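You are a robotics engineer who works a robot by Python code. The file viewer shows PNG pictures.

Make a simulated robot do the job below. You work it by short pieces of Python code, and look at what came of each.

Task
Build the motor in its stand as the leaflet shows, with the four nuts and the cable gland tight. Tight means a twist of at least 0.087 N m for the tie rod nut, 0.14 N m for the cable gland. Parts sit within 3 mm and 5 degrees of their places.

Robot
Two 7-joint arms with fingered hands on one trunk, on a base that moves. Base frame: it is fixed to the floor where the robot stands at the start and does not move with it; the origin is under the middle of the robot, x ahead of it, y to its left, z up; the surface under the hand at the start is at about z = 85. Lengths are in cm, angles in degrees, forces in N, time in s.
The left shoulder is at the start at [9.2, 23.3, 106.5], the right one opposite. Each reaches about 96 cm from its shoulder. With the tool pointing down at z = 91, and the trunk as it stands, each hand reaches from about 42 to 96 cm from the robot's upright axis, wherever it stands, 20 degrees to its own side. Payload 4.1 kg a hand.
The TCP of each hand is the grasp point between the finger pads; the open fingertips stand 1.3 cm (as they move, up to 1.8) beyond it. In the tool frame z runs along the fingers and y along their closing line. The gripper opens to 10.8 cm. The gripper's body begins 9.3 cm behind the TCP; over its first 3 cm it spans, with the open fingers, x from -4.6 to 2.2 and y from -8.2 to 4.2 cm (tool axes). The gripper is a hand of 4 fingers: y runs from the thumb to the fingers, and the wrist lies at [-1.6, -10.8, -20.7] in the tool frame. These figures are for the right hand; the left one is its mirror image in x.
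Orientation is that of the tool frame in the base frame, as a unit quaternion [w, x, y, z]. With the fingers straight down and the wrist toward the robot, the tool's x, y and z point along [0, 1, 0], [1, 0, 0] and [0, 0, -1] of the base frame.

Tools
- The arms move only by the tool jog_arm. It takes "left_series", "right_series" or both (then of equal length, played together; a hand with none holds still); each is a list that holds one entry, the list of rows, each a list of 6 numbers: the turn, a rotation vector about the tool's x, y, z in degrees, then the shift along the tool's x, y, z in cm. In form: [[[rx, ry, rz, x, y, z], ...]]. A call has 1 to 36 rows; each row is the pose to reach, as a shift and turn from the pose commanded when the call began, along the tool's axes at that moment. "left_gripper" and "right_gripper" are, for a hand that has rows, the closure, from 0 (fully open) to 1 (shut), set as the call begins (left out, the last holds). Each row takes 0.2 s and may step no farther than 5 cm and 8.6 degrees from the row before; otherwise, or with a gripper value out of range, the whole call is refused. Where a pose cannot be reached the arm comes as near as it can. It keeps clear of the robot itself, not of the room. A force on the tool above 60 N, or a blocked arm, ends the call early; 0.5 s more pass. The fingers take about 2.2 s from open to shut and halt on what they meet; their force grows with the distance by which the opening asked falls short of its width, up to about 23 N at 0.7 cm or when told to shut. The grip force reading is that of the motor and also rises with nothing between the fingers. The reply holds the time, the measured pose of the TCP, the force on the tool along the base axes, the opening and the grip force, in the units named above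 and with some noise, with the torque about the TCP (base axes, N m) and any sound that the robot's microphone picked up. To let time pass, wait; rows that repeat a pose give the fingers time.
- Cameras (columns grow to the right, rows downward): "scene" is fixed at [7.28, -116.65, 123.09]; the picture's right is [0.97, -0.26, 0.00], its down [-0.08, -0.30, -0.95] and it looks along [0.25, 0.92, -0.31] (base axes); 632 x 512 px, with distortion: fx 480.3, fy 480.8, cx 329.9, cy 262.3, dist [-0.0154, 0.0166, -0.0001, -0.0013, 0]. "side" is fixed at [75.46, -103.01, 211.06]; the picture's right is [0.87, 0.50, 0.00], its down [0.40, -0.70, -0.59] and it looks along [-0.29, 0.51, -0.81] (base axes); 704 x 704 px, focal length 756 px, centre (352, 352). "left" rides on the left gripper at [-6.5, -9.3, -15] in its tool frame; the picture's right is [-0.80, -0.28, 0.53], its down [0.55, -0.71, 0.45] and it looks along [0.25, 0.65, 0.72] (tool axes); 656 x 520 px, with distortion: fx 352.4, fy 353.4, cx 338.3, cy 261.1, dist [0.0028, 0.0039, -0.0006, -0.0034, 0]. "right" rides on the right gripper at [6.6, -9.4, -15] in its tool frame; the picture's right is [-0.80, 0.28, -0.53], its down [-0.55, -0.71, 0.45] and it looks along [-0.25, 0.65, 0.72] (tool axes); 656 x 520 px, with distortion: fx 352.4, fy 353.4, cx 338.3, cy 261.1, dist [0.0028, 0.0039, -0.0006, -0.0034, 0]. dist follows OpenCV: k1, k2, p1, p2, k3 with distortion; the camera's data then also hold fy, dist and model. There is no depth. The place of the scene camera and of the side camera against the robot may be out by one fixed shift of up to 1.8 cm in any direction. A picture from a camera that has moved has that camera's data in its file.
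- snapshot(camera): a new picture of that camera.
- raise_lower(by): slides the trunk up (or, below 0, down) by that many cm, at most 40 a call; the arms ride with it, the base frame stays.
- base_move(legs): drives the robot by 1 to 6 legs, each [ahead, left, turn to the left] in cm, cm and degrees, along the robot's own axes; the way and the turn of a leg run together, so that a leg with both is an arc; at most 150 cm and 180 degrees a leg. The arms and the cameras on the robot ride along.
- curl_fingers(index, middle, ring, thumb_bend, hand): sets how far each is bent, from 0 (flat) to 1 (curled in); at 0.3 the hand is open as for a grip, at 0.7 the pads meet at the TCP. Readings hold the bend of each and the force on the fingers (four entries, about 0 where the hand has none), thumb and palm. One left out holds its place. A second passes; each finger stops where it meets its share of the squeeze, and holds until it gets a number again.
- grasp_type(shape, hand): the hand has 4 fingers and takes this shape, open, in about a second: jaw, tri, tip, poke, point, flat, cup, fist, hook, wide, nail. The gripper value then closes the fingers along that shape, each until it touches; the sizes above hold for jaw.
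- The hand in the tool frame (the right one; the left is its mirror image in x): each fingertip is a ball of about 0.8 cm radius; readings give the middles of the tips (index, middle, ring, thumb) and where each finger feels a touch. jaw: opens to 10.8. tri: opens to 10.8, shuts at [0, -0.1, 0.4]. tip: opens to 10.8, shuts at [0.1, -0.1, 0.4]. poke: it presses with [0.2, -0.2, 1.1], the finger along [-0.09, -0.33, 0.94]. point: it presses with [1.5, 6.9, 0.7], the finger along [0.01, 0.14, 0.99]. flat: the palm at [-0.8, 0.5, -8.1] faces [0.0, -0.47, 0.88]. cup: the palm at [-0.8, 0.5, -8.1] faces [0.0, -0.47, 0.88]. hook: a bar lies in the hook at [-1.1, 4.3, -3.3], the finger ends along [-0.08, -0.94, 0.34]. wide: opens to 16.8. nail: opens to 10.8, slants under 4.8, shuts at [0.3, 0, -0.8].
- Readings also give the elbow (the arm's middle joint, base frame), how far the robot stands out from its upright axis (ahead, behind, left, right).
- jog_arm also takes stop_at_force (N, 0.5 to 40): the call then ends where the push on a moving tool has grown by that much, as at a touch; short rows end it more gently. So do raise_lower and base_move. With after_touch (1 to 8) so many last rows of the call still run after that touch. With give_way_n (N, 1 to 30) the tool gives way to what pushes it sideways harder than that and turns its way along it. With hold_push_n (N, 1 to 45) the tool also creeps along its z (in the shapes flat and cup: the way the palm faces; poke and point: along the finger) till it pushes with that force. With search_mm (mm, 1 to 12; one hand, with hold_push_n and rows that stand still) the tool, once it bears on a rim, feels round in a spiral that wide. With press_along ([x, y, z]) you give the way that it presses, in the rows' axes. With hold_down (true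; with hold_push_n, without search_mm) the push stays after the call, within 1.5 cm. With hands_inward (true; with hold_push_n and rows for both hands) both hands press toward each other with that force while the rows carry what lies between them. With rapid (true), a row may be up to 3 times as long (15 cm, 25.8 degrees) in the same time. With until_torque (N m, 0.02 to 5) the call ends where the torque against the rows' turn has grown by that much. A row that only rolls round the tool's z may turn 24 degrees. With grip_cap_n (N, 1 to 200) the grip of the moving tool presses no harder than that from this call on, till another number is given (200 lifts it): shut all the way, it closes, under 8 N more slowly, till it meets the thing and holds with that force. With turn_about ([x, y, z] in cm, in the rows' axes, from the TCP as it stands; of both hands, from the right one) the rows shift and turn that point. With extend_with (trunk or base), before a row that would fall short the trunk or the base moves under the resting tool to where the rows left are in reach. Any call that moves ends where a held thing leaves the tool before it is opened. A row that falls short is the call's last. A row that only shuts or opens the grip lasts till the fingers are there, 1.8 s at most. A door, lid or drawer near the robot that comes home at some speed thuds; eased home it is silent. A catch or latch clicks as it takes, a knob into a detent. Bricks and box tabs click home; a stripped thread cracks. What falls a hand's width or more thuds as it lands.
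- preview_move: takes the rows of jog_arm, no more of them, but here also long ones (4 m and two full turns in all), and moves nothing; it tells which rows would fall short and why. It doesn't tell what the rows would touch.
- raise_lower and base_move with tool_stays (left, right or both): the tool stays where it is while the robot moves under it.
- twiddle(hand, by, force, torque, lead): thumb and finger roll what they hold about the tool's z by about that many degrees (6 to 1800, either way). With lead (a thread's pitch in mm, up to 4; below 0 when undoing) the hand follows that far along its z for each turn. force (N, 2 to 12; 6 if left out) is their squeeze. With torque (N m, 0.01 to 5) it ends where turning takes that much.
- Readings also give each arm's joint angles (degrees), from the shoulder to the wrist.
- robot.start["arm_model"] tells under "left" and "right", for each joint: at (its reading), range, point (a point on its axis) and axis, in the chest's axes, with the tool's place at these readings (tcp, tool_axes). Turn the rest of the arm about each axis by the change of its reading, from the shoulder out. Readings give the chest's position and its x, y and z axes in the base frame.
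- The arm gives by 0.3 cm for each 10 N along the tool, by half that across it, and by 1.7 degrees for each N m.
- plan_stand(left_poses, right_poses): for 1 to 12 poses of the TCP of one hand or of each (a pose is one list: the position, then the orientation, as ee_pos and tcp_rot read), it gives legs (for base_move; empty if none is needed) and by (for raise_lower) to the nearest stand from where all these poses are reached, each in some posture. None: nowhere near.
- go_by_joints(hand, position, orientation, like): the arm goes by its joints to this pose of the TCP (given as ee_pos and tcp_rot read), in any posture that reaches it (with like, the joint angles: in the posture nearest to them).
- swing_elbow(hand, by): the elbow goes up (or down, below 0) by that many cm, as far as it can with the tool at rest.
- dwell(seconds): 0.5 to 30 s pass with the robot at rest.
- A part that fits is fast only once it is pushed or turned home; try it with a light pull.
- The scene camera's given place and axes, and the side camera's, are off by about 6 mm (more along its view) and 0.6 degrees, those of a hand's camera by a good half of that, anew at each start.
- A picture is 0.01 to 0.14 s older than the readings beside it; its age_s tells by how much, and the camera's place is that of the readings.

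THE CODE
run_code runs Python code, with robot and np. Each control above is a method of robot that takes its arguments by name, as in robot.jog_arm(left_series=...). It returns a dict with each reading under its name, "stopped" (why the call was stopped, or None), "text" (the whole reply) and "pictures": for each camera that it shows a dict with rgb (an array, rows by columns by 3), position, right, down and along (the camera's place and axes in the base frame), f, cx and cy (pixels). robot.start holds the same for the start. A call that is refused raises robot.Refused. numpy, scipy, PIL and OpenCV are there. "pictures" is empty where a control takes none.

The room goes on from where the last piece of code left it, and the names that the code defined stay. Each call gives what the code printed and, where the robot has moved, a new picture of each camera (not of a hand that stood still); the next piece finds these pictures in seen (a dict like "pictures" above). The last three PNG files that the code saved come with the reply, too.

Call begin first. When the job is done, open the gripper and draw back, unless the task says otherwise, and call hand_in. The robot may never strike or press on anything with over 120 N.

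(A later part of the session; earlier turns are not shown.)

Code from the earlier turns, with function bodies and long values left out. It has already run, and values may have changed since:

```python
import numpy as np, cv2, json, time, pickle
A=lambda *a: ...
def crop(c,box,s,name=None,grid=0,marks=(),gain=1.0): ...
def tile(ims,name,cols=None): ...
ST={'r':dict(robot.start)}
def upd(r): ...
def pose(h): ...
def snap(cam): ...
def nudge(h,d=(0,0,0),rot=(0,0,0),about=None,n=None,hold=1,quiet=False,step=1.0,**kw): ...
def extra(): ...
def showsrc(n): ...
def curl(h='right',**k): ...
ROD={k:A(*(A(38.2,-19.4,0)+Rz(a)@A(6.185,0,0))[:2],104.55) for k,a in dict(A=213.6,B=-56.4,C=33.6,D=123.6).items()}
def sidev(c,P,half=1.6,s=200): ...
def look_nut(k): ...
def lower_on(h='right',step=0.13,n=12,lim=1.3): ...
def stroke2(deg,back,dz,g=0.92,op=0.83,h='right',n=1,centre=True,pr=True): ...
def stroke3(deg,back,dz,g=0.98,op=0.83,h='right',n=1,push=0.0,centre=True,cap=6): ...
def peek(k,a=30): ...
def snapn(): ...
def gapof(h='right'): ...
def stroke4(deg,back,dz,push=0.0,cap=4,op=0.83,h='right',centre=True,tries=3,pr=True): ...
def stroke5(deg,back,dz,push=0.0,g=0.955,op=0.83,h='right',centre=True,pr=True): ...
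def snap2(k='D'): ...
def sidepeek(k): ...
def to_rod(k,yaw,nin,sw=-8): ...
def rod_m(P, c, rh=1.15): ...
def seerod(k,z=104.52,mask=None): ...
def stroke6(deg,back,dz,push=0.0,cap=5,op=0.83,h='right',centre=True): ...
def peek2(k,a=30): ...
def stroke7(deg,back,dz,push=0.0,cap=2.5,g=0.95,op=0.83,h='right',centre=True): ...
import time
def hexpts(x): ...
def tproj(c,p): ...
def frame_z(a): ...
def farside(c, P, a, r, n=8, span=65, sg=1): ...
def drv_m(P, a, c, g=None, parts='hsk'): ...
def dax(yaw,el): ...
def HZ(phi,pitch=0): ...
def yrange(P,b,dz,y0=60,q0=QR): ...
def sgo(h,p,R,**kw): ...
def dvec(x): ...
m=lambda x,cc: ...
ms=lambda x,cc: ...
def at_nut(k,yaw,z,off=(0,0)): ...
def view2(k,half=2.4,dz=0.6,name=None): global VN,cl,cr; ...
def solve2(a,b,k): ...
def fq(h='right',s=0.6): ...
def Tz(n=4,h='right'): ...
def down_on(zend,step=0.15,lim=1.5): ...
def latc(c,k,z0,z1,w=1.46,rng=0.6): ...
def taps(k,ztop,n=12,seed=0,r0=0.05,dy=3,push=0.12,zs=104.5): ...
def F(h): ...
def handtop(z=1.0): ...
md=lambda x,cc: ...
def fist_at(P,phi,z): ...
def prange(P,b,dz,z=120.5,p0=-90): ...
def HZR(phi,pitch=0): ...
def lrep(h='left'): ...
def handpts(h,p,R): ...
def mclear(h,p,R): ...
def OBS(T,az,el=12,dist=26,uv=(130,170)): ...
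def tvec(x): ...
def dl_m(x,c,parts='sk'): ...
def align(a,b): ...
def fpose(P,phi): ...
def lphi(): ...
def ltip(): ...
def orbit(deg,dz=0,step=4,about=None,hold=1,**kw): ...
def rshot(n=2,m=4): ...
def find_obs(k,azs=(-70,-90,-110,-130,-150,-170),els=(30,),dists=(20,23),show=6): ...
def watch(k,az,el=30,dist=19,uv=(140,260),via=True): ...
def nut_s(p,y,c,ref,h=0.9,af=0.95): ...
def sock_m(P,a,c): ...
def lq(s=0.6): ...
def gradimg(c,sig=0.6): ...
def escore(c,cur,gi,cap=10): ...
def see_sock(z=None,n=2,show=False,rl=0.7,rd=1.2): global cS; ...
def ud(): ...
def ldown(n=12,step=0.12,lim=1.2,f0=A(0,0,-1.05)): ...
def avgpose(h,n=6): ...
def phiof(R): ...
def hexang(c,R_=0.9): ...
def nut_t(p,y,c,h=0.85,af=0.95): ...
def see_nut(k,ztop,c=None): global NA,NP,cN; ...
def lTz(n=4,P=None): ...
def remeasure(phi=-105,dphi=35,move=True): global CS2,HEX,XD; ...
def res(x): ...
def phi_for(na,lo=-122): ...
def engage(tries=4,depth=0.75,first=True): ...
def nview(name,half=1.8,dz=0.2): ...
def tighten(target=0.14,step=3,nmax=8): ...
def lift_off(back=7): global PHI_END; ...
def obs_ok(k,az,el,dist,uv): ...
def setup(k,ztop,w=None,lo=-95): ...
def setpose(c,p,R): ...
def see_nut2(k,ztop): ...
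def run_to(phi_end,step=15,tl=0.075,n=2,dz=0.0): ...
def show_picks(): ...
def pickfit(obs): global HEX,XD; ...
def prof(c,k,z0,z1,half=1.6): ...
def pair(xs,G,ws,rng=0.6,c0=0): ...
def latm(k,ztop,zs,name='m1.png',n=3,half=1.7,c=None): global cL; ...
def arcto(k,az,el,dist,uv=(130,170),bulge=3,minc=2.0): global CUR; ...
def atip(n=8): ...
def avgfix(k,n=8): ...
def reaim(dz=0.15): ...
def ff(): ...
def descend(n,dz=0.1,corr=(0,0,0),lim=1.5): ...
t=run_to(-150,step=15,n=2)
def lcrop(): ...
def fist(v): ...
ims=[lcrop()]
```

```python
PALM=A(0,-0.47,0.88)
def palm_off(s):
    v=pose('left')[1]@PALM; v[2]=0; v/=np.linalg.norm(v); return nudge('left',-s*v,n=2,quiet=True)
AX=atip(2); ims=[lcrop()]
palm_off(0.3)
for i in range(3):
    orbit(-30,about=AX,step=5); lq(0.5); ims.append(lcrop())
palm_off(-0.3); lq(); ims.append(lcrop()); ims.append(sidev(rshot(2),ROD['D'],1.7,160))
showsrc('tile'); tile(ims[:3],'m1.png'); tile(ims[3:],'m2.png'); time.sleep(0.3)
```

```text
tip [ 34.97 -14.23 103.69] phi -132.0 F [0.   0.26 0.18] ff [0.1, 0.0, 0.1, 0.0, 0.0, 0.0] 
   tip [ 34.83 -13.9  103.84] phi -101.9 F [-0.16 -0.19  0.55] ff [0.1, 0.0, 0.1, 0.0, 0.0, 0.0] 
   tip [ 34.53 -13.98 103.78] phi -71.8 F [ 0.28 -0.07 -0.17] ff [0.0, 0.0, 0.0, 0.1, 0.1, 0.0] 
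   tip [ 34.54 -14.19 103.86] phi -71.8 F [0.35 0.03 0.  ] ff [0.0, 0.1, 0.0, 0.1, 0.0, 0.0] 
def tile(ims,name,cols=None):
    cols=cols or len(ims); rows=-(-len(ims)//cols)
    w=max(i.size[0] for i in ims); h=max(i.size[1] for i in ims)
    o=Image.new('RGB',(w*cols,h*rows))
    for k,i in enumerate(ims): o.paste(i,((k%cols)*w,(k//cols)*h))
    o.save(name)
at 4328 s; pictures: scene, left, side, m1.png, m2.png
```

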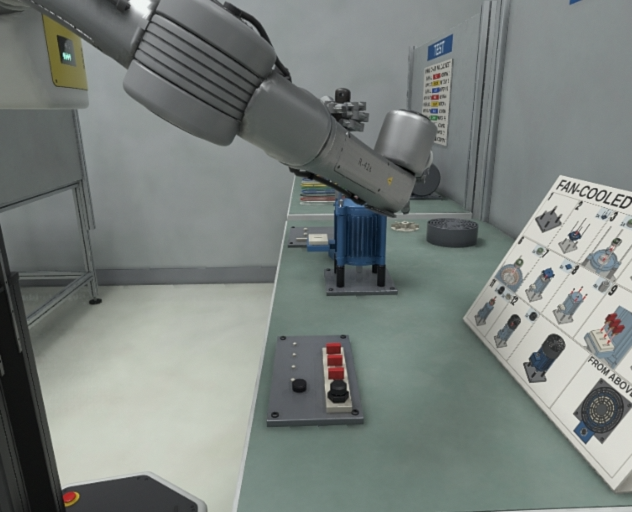

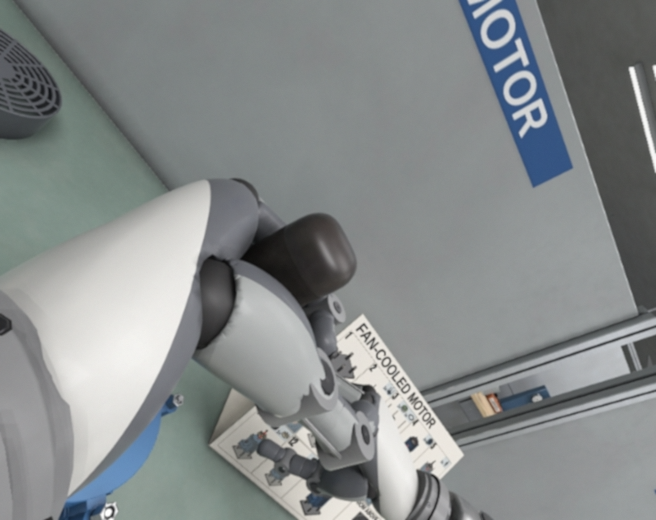

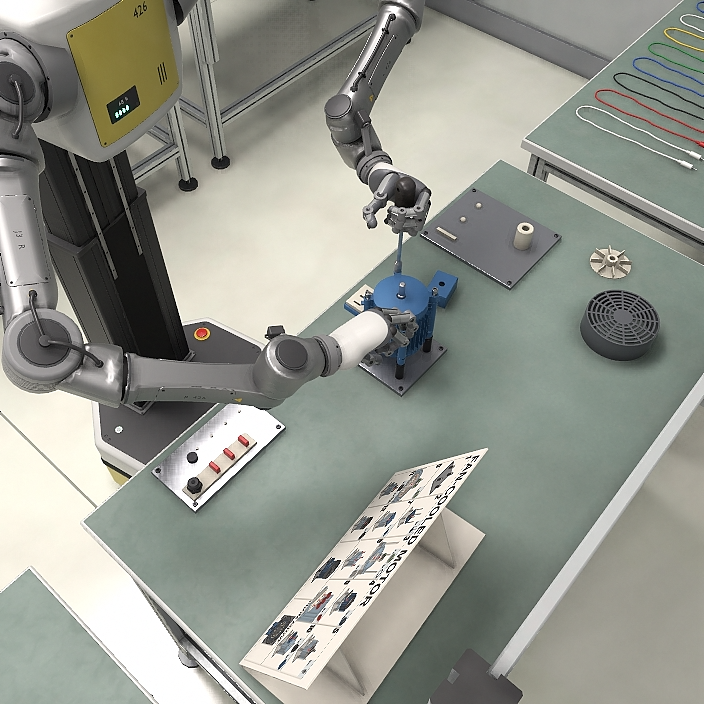

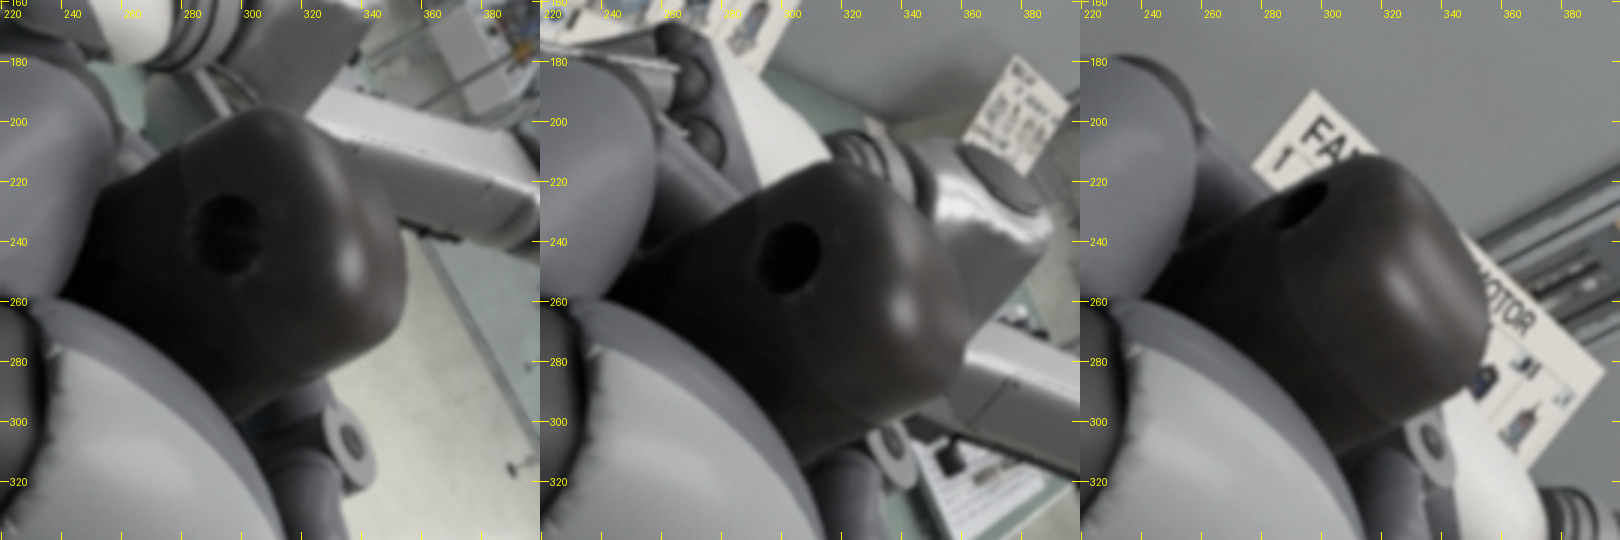

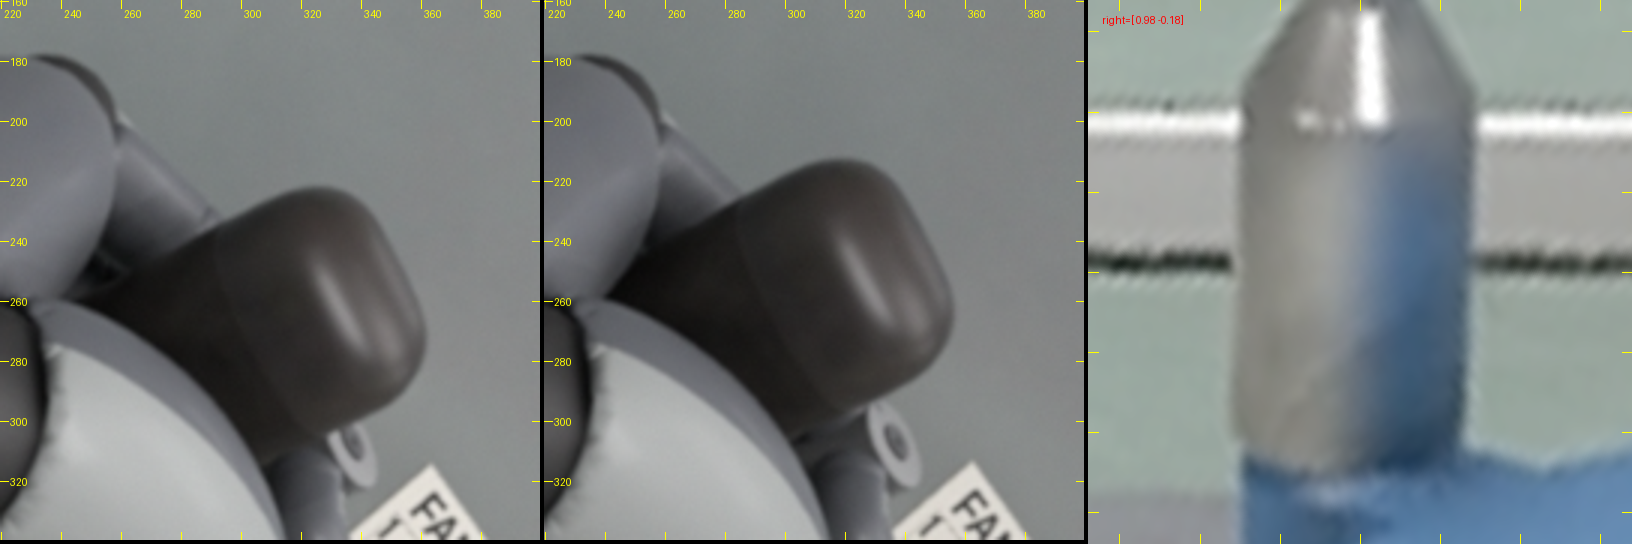

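```python
def orbit_to(phi,about,step=5):
    for i in range(4):
        d=lphi()-phi
        if abs(d)<0.7: break
        r=orbit(d,about=about,step=step)
        if extra() or r['stopped']: print('  !',extra(),r['stopped'])
palm_off(0.3); orbit_to(-60,AX); palm_off(-0.3); lq()
for v in (0.93,0.96,0.98):
    fist(v); lq()
im=lcrop(); tile([im,sidev(rshot(2),ROD['D'],1.7,160)],'m2.png'); time.sleep(0.3)
```

```text
tip [ 34.76 -14.04 103.77] phi -60.2 F [ 0.04  0.19 -0.01] ff [0.0, 0.0, 0.1, 0.1, 0.0, 0.1] 
   tip [ 34.76 -14.04 103.76] phi -60.2 F [-0.3   0.28  0.04] ff [0.0, 0.1, 0.0, 0.1, 0.0, 0.0] 
   tip [ 34.66 -13.94 103.79] phi -60.1 F [0.34 0.53 0.33] ff [5.0, 0.3, 0.0, 0.0, 0.1, 6.0] 
   tip [ 34.65 -13.97 103.8 ] phi -60.2 F [0.01 0.74 0.  ] ff [8.9, 7.7, 7.5, 0.0, 0.0, 24.9]
at 4337 s; pictures: scene, left, side, m2.png
```

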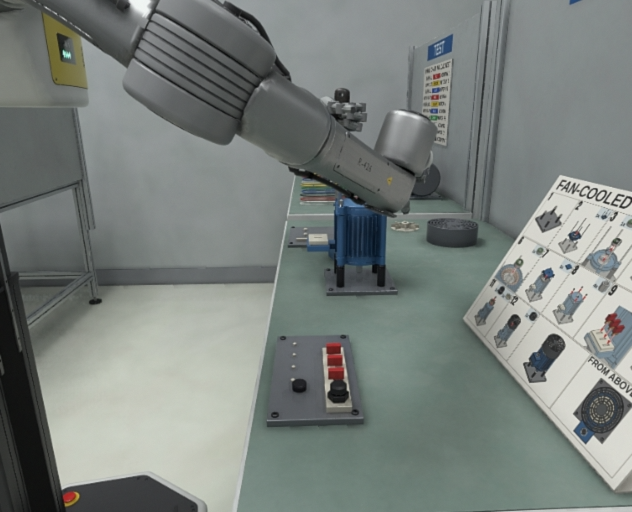

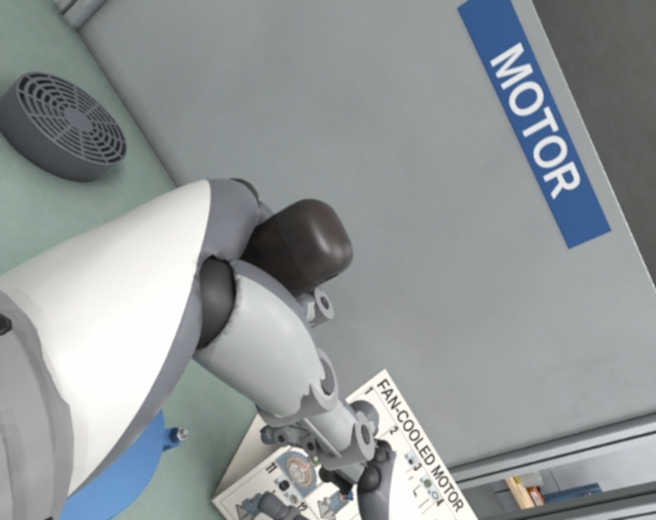

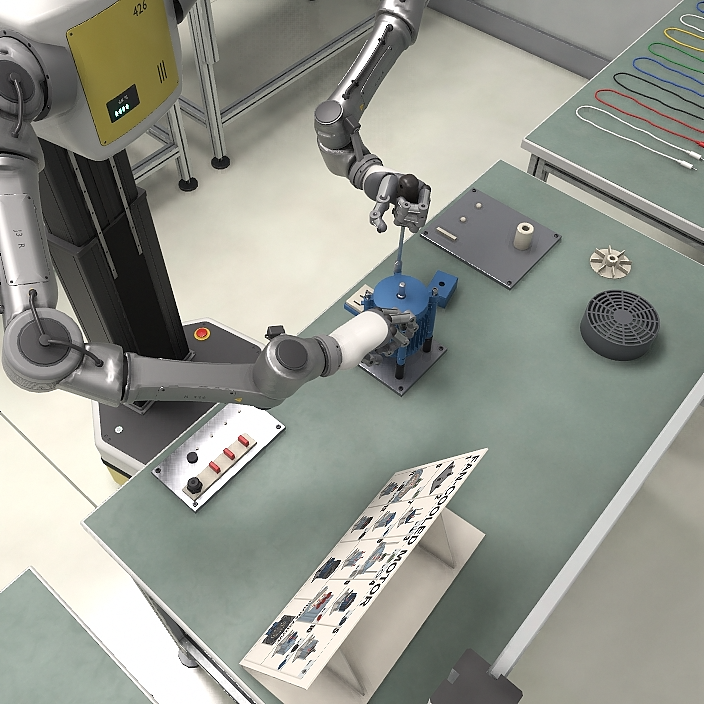

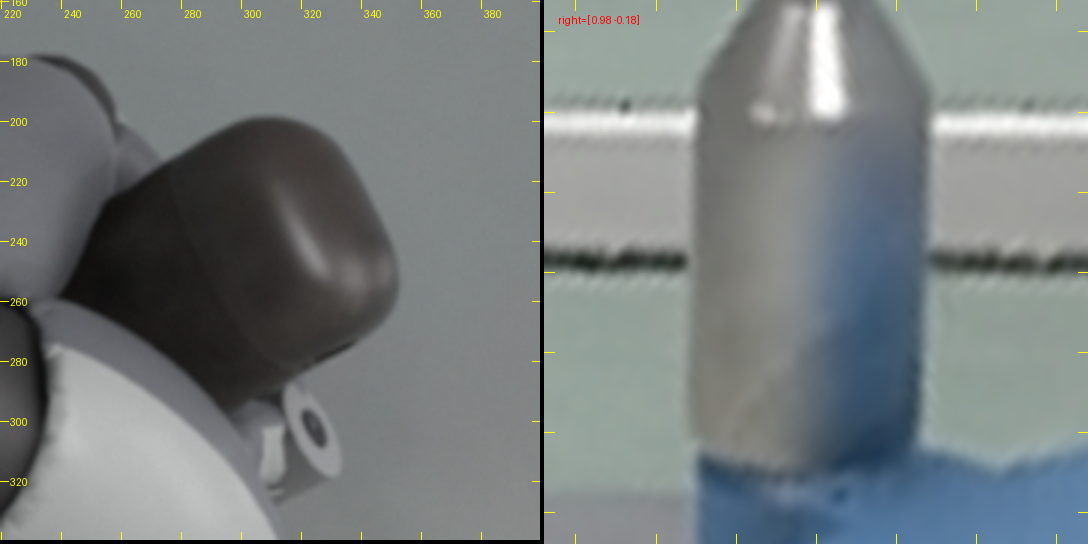

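```python
def stroke(phi_end=-150,step=22.5,tl=0.075,n=2):
    while lphi()-phi_end>1:
        a_=min(step,lphi()-phi_end); r=orbit(a_,about=AX,step=3.75)
        if extra() or r['stopped']: print('!',extra(),r['stopped']); return None
        t,f=lTz(n,P=A(AX[0],AX[1],103.8))
        if t>tl:
            t,f=lTz(5,P=A(AX[0],AX[1],103.8))
            if t>tl: return t
        if np.hypot(*f[:2])>2.5 or abs(f[2]+1)>5: return None
    return 0
def back(phi=-60,loose=0.87,grip=0.98):
    fist(0.93); fist(loose); palm_off(0.3); orbit_to(phi,AX)
    t=atip(2); nudge('left',(AX[0]-t[0],AX[1]-t[1],AX[2]-t[2]),n=2,quiet=True)
    for v in (0.93,0.96,grip): fist(v)
    return lq()
print(AX); t=stroke(-150,15); print(t)
tile([lcrop(),sidev(rshot(2),ROD['D'],1.7,160)],'m2.png'); time.sleep(0.3)
```

```text
[ 34.55 -14.23 103.67]
   phi -74.9 z 103.71  Tz 0.084 Txy [-0.08  0.02] F [0.3 1.2 0.1] ff [9.0, 7.7, 7.4, 0.1, 0.1, 25.2] 
   phi -74.9 z 103.71  Tz 0.062 Txy [-0.07 -0.04] F [0.1 1.2 0.1] ff [9.0, 7.7, 7.4, 0.0, 0.0, 25.2] 
   phi -89.8 z 103.78  Tz 0.051 Txy [-0.21 -0.02] F [ 0.2  1.5 -0.2] ff [9.1, 7.6, 7.5, 0.0, 0.1, 25.3] 
   phi -104.7 z 103.79  Tz 0.108 Txy [-0.22  0.03] F [0.9 1.6 0. ] ff [9.5, 7.6, 6.9, 0.1, 0.1, 25.7] 
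   phi -104.7 z 103.79  Tz 0.087 Txy [-0.23  0.01] F [ 0.7  1.6 -0.1] ff [9.6, 7.6, 7.0, 0.0, 0.1, 25.7] 
0.08691614478642232
at 4350 s; pictures: scene, left, side, m2.png
```

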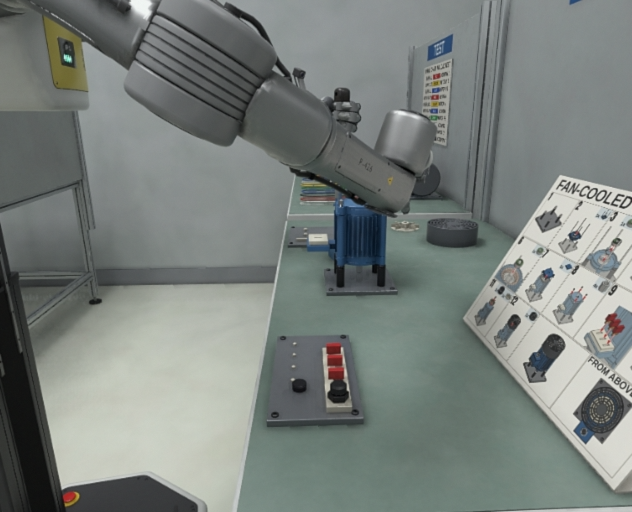

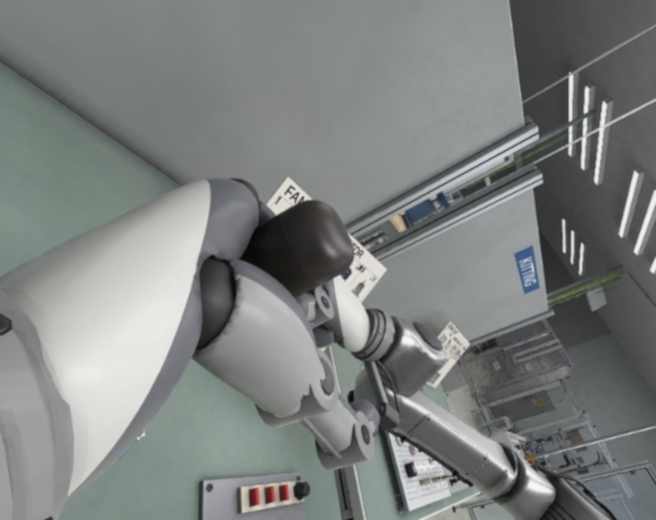

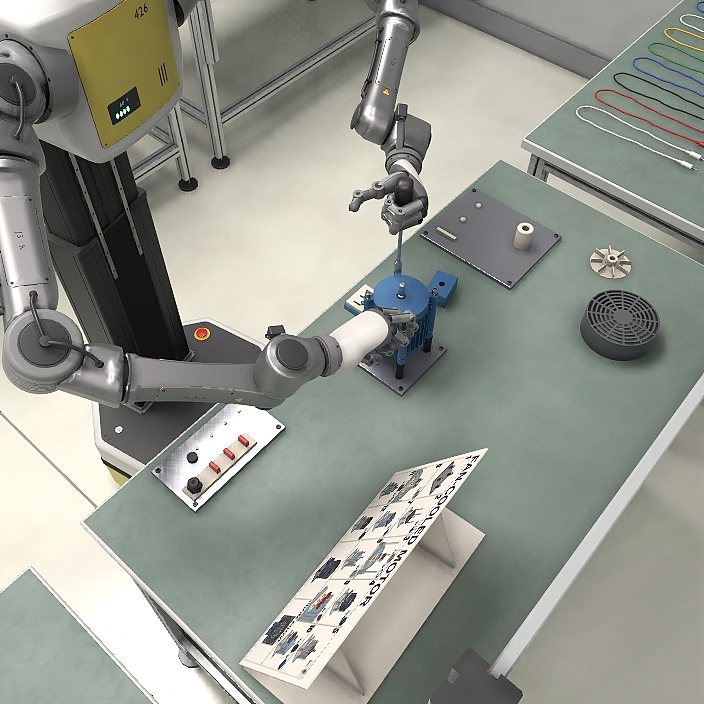

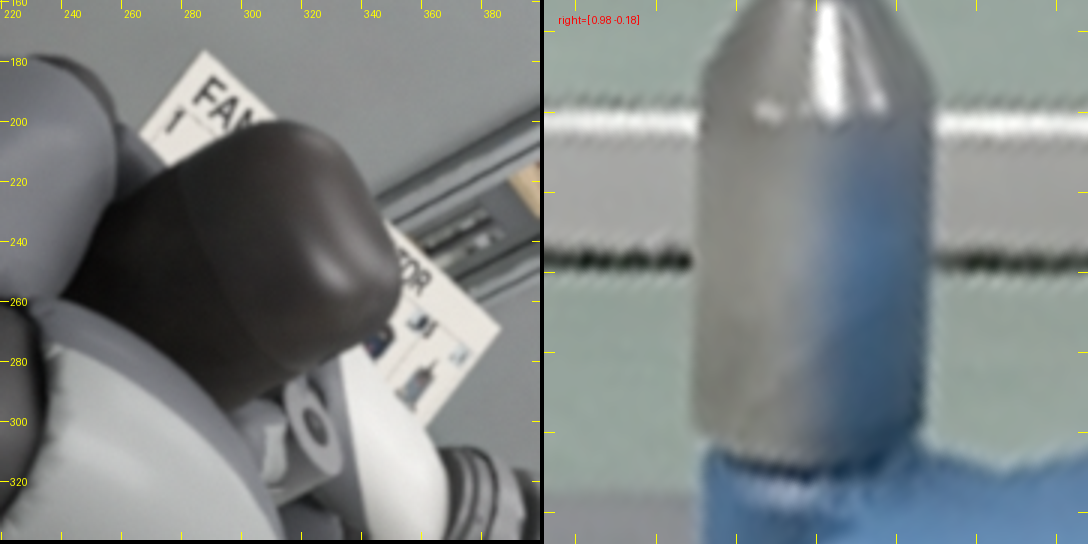

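```python
def centre(nmax=4,tol=0.45,k=0.14,n=3):
    for i in range(nmax):
        t,f=lTz(n,P=A(AX[0],AX[1],103.8))
        if np.hypot(*f[:2])<tol: break
        nudge('left',(np.clip(k*f[0],-.3,.3),np.clip(k*f[1],-.3,.3),0),n=2,quiet=True)
    return t,f
centre(); print(atip(2))
```

```text
phi -104.7 z 103.79  Tz 0.090 Txy [-0.24  0.03] F [0.7 1.5 0.1] ff [9.6, 7.7, 6.9, 0.0, 0.1, 25.7] 
   phi -104.8 z 103.88  Tz 0.051 Txy [-0.16 -0.01] F [ 0.5  0.9 -0.3] ff [8.7, 7.7, 7.2, 0.0, 0.1, 24.7] 
   phi -104.7 z 103.73  Tz 0.040 Txy [-0.14 -0.02] F [-0.1  0.5 -0. ] ff [8.7, 7.7, 7.6, 0.0, 0.1, 24.7] 
   phi -104.9 z 103.80  Tz 0.021 Txy [-0.02 -0.04] F [0.1 0.3 0.2] ff [8.6, 7.7, 7.3, 0.0, 0.1, 24.4] 
[ 34.73 -14.   103.8 ]
at 4360 s; pictures: scene, left, side
```

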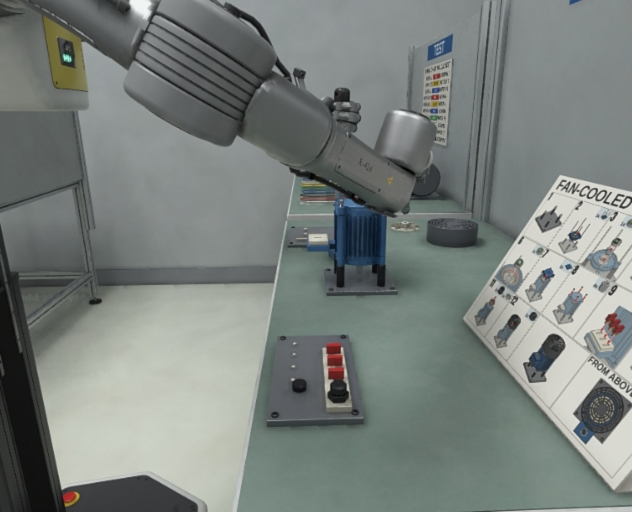

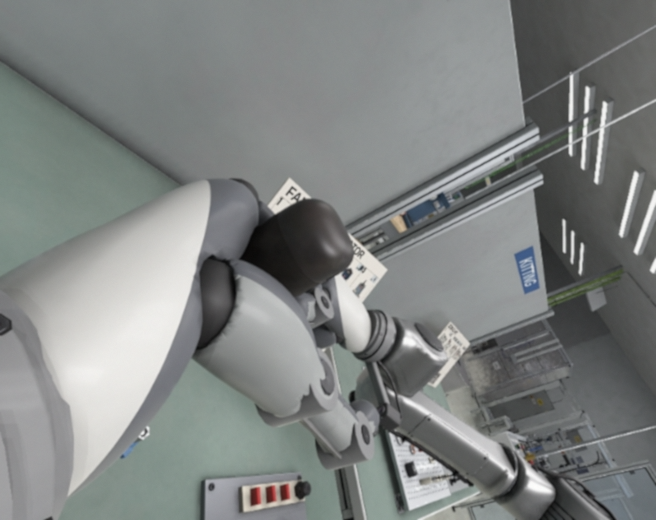

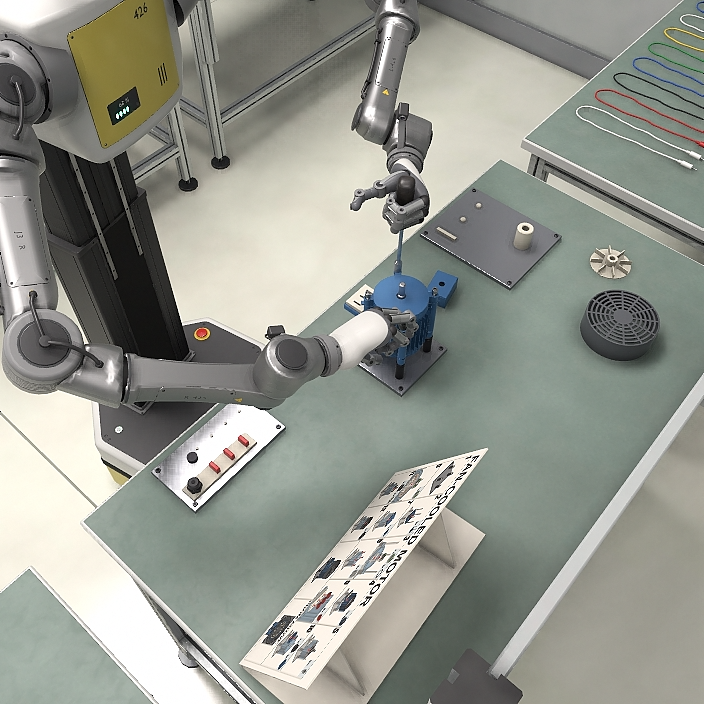

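```python
def stroke(phi_end=-150,step=15,tl=0.075,n=2,k=0.13):
    f=np.zeros(3)
    while lphi()-phi_end>1:
        a_=min(step,lphi()-phi_end); d=np.clip(k*f,-.25,.25)*(np.hypot(*f[:2])>0.35); d[2]=np.clip(0.02*(f[2]+0.3),-.05,.05)*(abs(f[2]+0.3)>0.8)
        r=nudge('left',d,(0,0,-a_),about=ltip(),n=max(1,int(np.ceil(a_/3.75))),hold=1,quiet=True)
        if extra() or r['stopped']: print('!',extra(),r['stopped']); return None
        t,f=lTz(n,P=A(AX[0],AX[1],103.8))
        if np.hypot(*f[:2])>1.2 or t>tl:
            t,f=centre(n=4)
            if t>tl: return t
        if np.hypot(*f[:2])>2.5 or abs(f[2]+1)>5: return None
    return 0
AX=A(34.7,-14.1,103.8)
t=stroke(-150,15); print(t, atip(2))
tile([lcrop(),sidev(rshot(2),ROD['D'],1.7,160)],'m2.png'); time.sleep(0.3)
```

```text
phi -119.7 z 103.72  Tz 0.116 Txy [-0.15  0.11] F [ 0.6  0.6 -0.1] ff [8.2, 7.4, 6.7, 0.0, 0.0, 23.3] 
   phi -119.7 z 103.72  Tz 0.098 Txy [-0.16  0.02] F [0.3 0.7 0.1] ff [8.2, 7.3, 6.7, 0.0, 0.0, 23.2] 
   phi -119.7 z 103.87  Tz 0.055 Txy [-0.13 -0.04] F [-0.1  0.6 -1.2] ff [7.9, 7.5, 6.8, 0.1, 0.0, 22.9] 
   phi -119.7 z 103.87  Tz 0.077 Txy [-0.14  0.01] F [-0.   0.4 -0.1] ff [7.9, 7.5, 6.7, 0.1, 0.0, 23.0] 
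0.07717824999999999 [ 34.79 -13.71 103.87]
at 4371 s; pictures: scene, left, side, m2.png
```

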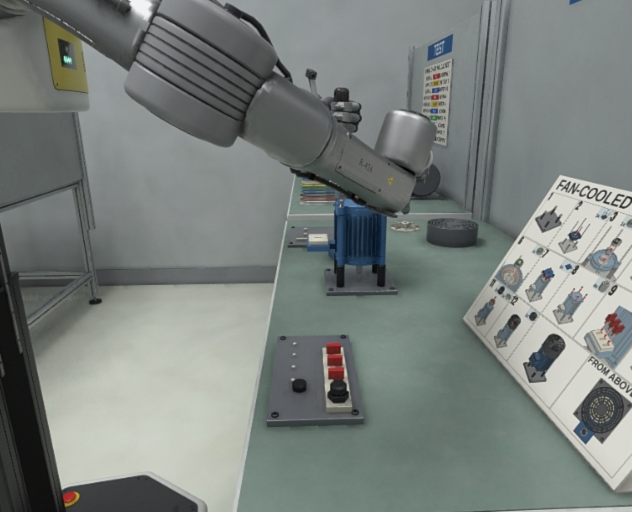

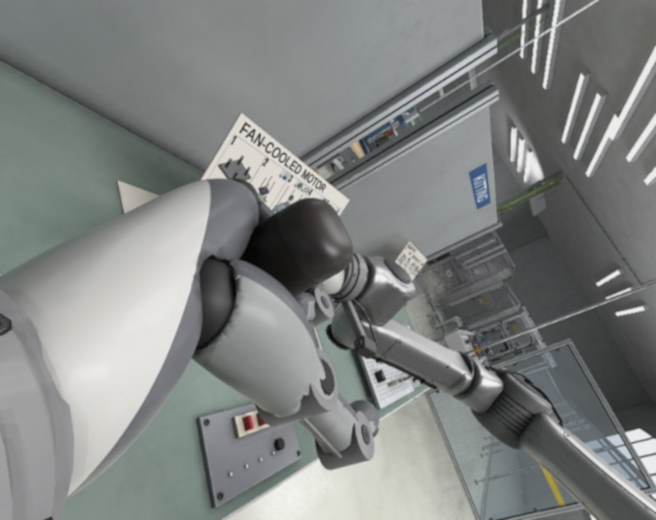

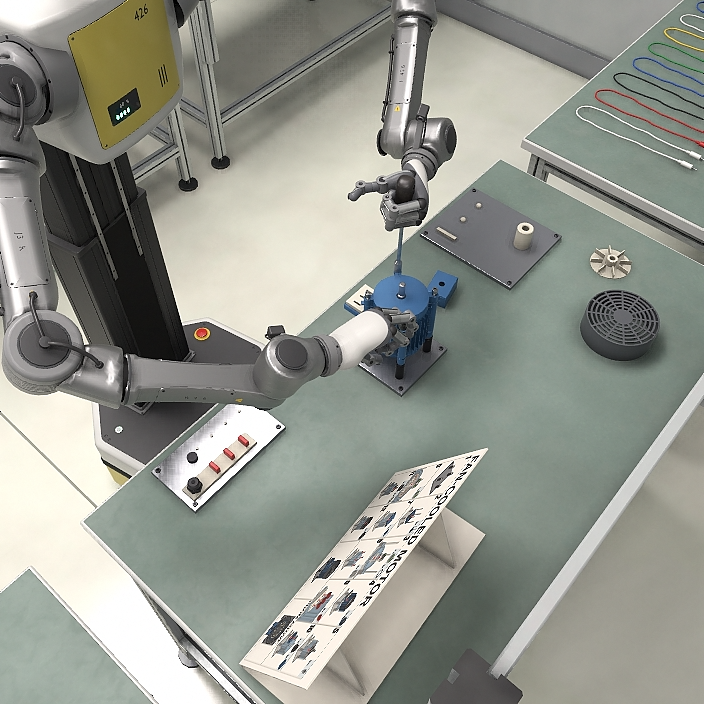

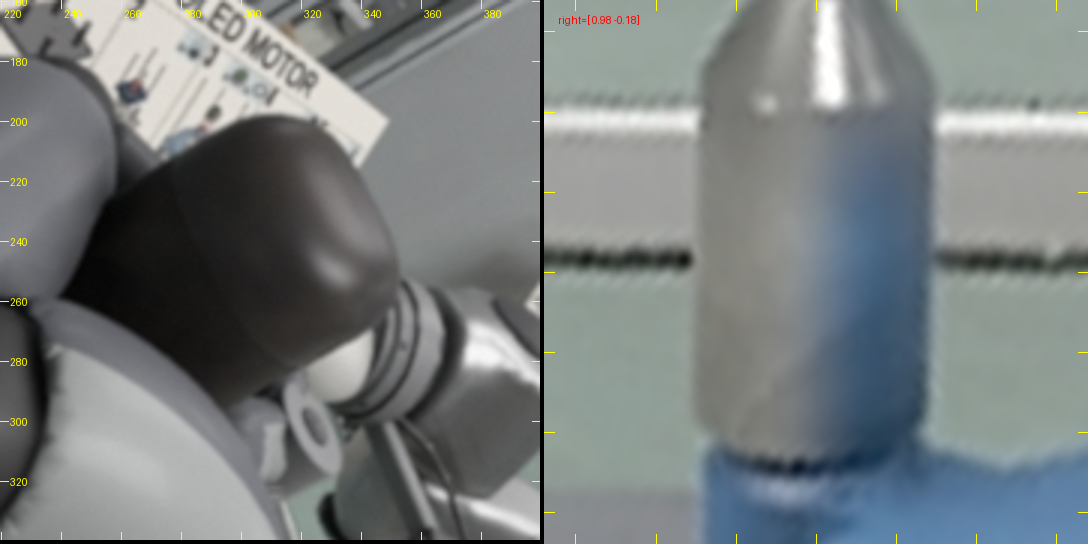

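```python
def lT2(n=4):
    Ts=[];Fs=[]
    for i in range(n):
        r=upd(robot.dwell(seconds=0.5)); Ts.append(r['left_torque']); Fs.append(r['left_mean force'])
    T=np.mean(Ts,0); f=np.mean(Fs,0); p=pose('left')[0]; P=A(AX[0],AX[1],103.8)
    Ta=T-np.cross((P-p)/100,f)
    print('   phi %.1f'%lphi(),'tip',ltip().round(2),'Tz %.3f'%Ta[2],'Txy',Ta[:2].round(2),'F',f.round(1),'ff',r['left_finger forces'],extra()); return Ta,f
for i in range(4):
    nudge('left',(0,0,0),(0,0,-7),about=A(34.6,-14.2,103.8),n=3,hold=1,quiet=True); T,f=lT2(5)
    if T[2]>0.15 or np.hypot(*f[:2])>2: break
tile([lcrop(),sidev(rshot(2),ROD['D'],1.7,160)],'m2.png'); time.sleep(0.3)
```

```text
phi -126.8 tip [ 34.77 -13.73 103.78] Tz 0.120 Txy [-0.12  0.01] F [ 0.4  0.4 -1.5] ff [8.3, 7.4, 6.4, 0.0, 0.0, 23.2] 
   phi -133.5 tip [ 35.03 -13.8  103.71] Tz 0.125 Txy [-0.17  0.02] F [ 0.1  0.6 -0. ] ff [7.9, 7.4, 6.6, 0.1, 0.1, 22.5] 
   phi -140.7 tip [ 34.95 -13.69 103.72] Tz 0.126 Txy [-0.19 -0.01] F [0.1 0.9 0.1] ff [8.0, 7.4, 6.3, 0.1, 0.0, 22.6] 
   phi -147.6 tip [ 35.02 -13.85 103.85] Tz 0.140 Txy [-0.24  0.07] F [ 0.3  1.3 -2.1] ff [8.3, 7.5, 6.7, 0.1, 0.0, 23.3]
at 4386 s; pictures: scene, left, side, m2.png
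```

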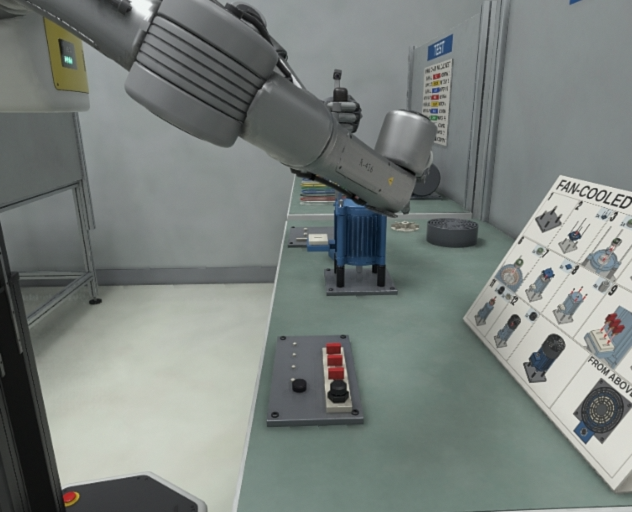

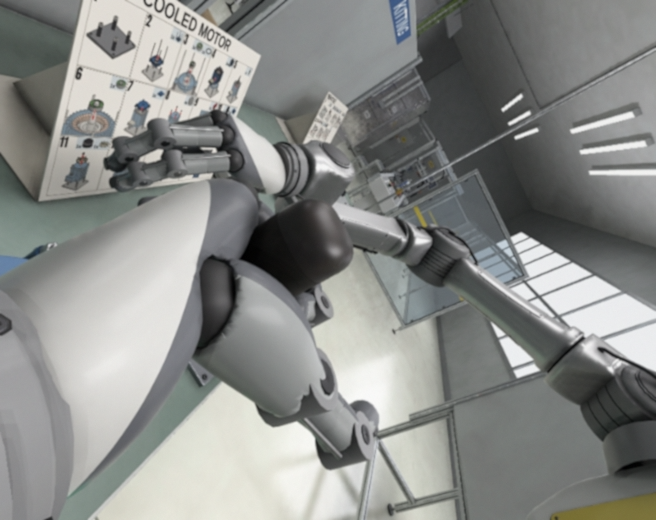

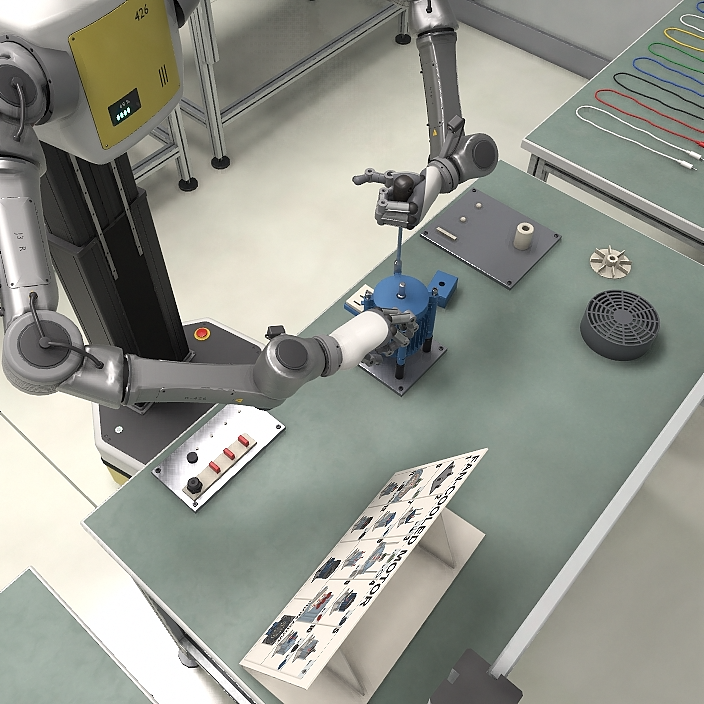

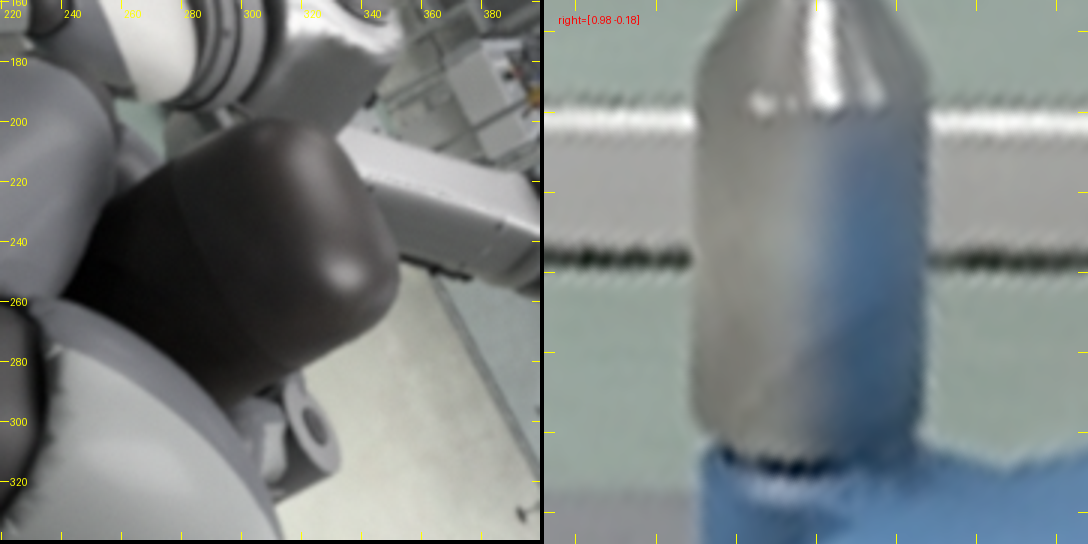

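```python
orbit(-6,step=2); lT2(3)
nudge('left',(0,0,0.3),n=3,quiet=True); centre(3); 
for i in range(5):
    orbit(3 if i<2 else 2,step=1.5); T,f=lT2(6)
    if T[2]>0.17: break
tile([lcrop(),sidev(rshot(2),ROD['D'],1.7,160)],'m2.png'); time.sleep(0.3)
```

```text
phi -142.0 tip [ 34.89 -13.79 103.81] Tz 0.004 Txy [-0.05  0.08] F [ 0.6  0.1 -0.1] ff [8.3, 7.7, 6.8, 0.0, 0.0, 23.3] 
   phi -142.0 z 104.14  Tz 0.009 Txy [0.03 0.02] F [ 0.3 -0.  -1.1] ff [8.2, 7.7, 7.0, 0.1, 0.1, 23.3] 
   phi -144.9 tip [ 35.   -13.82 104.03] Tz 0.021 Txy [-0.05  0.01] F [ 0.4  0.3 -0.8] ff [8.2, 7.7, 6.9, 0.0, 0.1, 23.2] 
   phi -147.7 tip [ 35.06 -13.76 104.07] Tz 0.119 Txy [-0.04 -0.04] F [ 0.3  0.4 -0.7] ff [8.1, 7.6, 6.5, 0.1, 0.1, 22.9] 
   phi -149.6 tip [ 34.99 -13.91 104.01] Tz 0.133 Txy [-0.05 -0.03] F [ 0.5  0.5 -3.3] ff [8.3, 7.8, 6.5, 0.0, 0.0, 23.2] 
   phi -151.8 tip [ 34.99 -13.84 103.99] Tz 0.134 Txy [-0.08 -0.02] F [ 0.3  0.6 -1.6] ff [7.7, 7.7, 6.7, 0.0, 0.0, 22.6] 
   phi -153.7 tip [ 35.13 -13.75 103.94] Tz 0.137 Txy [-0.09 -0.04] F [ 0.4  0.6 -1.2] ff [8.0, 7.6, 6.4, 0.0, 0.0, 22.7]
at 4412 s; pictures: scene, left, side, m2.png
```

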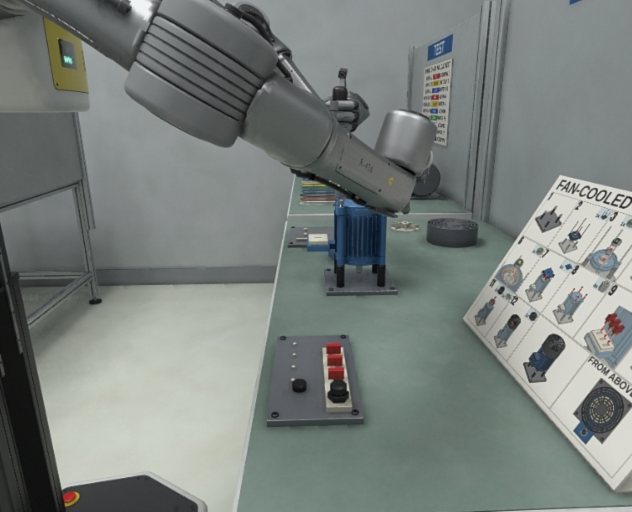

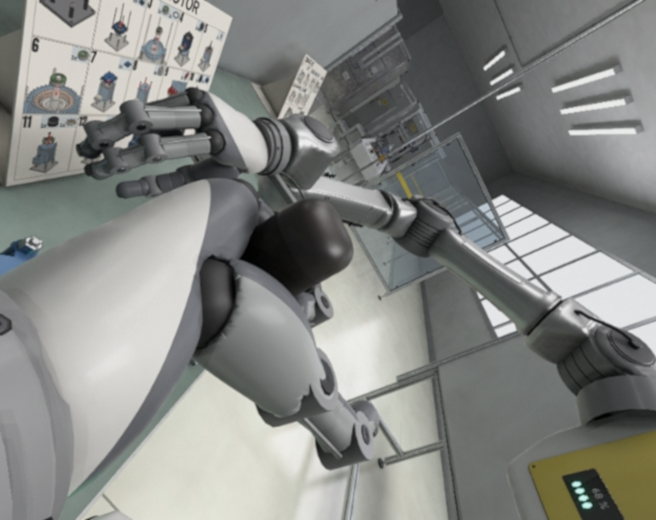

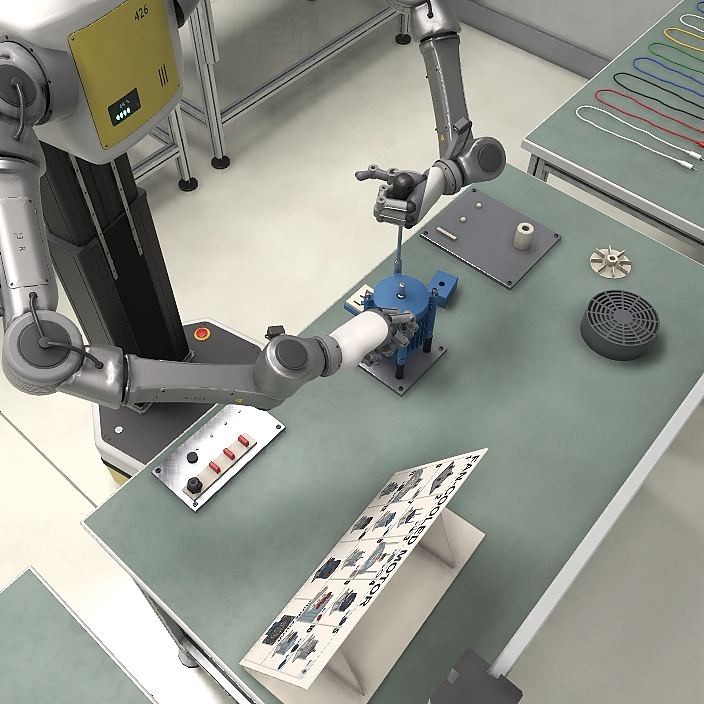

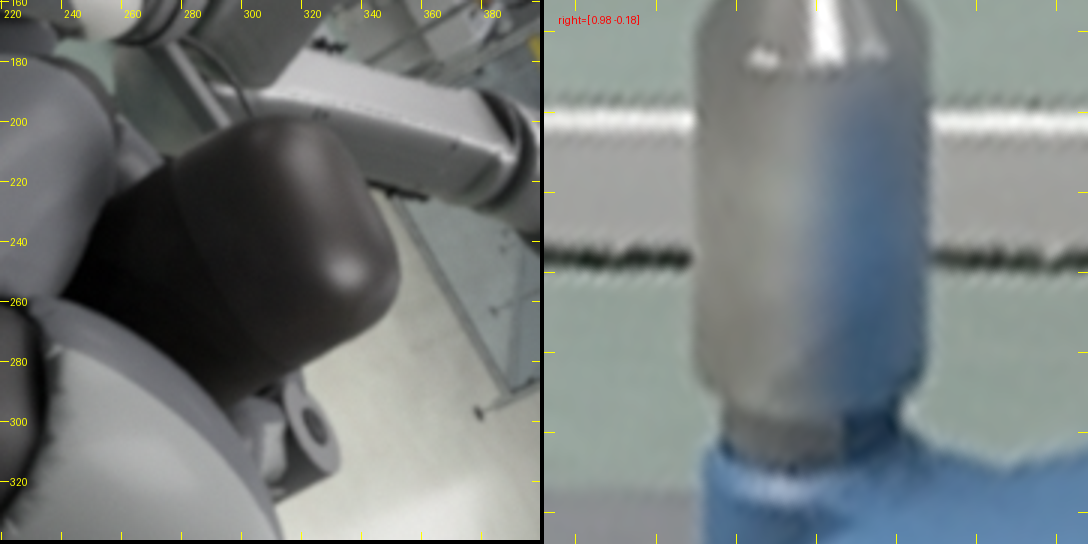

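```python
ok=lift_off(back=5); print(ok); fist(1.0); lq()
c=rshot(3); sidev(c,ROD['D'],1.7,160).save('m1.png'); see_nut('D',104.3,c)
if ok: remeasure()
time.sleep(0.3)
```

```text
phi -148.9 z 104.11  Tz 0.003 Txy [-0.01  0.03] F [ 0.7  0.1 -1.3] ff [8.5, 7.7, 6.5, 0.0, 0.0, 23.3] 
   tip [ 35.11 -13.62 104.41] phi -148.9 F [ 0.35 -0.18 -0.86] ff [8.4, 7.7, 6.7, 0.0, 0.0, 23.1] 
   tip [ 35.   -13.76 104.77] phi -148.8 F [ 0.32  0.16 -1.45] ff [7.7, 7.8, 7.0, 0.0, 0.0, 22.7] 
   tip [ 34.88 -13.68 104.93] phi -148.8 F [-0.09  0.25 -1.09] ff [7.7, 7.8, 7.0, 0.0, 0.1, 22.7] 
   tip [ 35.05 -13.87 105.32] phi -149.0 F [-0.09  0.31 -1.27] ff [7.6, 7.8, 7.1, 0.0, 0.0, 22.7] 
True
   tip [ 35.05 -13.81 106.41] phi -149.0 F [ 0.44 -0.37 -1.02] ff [13.8, 12.1, 9.4, 0.1, 0.1, 34.5] 
nut [ 34.87 -13.89 104.3 ] flats 10.8 score 0.59
XD [18.11  2.03 -7.68 -5.44  1.82] [18.03  1.97 -7.63 -5.61  0.73] used 121/135 med 0.46px in 0.55 at fist [ 0.09  0.21 -7.4 ]
[(np.float64(36.6), array([ 0.18,  0.34, -8.71,  0.57]), np.float64(0.62)), (np.float64(35.3), array([ 0.11,  0.19, 25.22,  0.58]), np.float64(0.64)), (np.float64(34.8), array([ 0.  , -0.1 , 14.62,  0.57]), np.float64(0.61))]
HEX 35.6
at 4448 s; pictures: scene, right, left, side, m1.png, m8.png
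```

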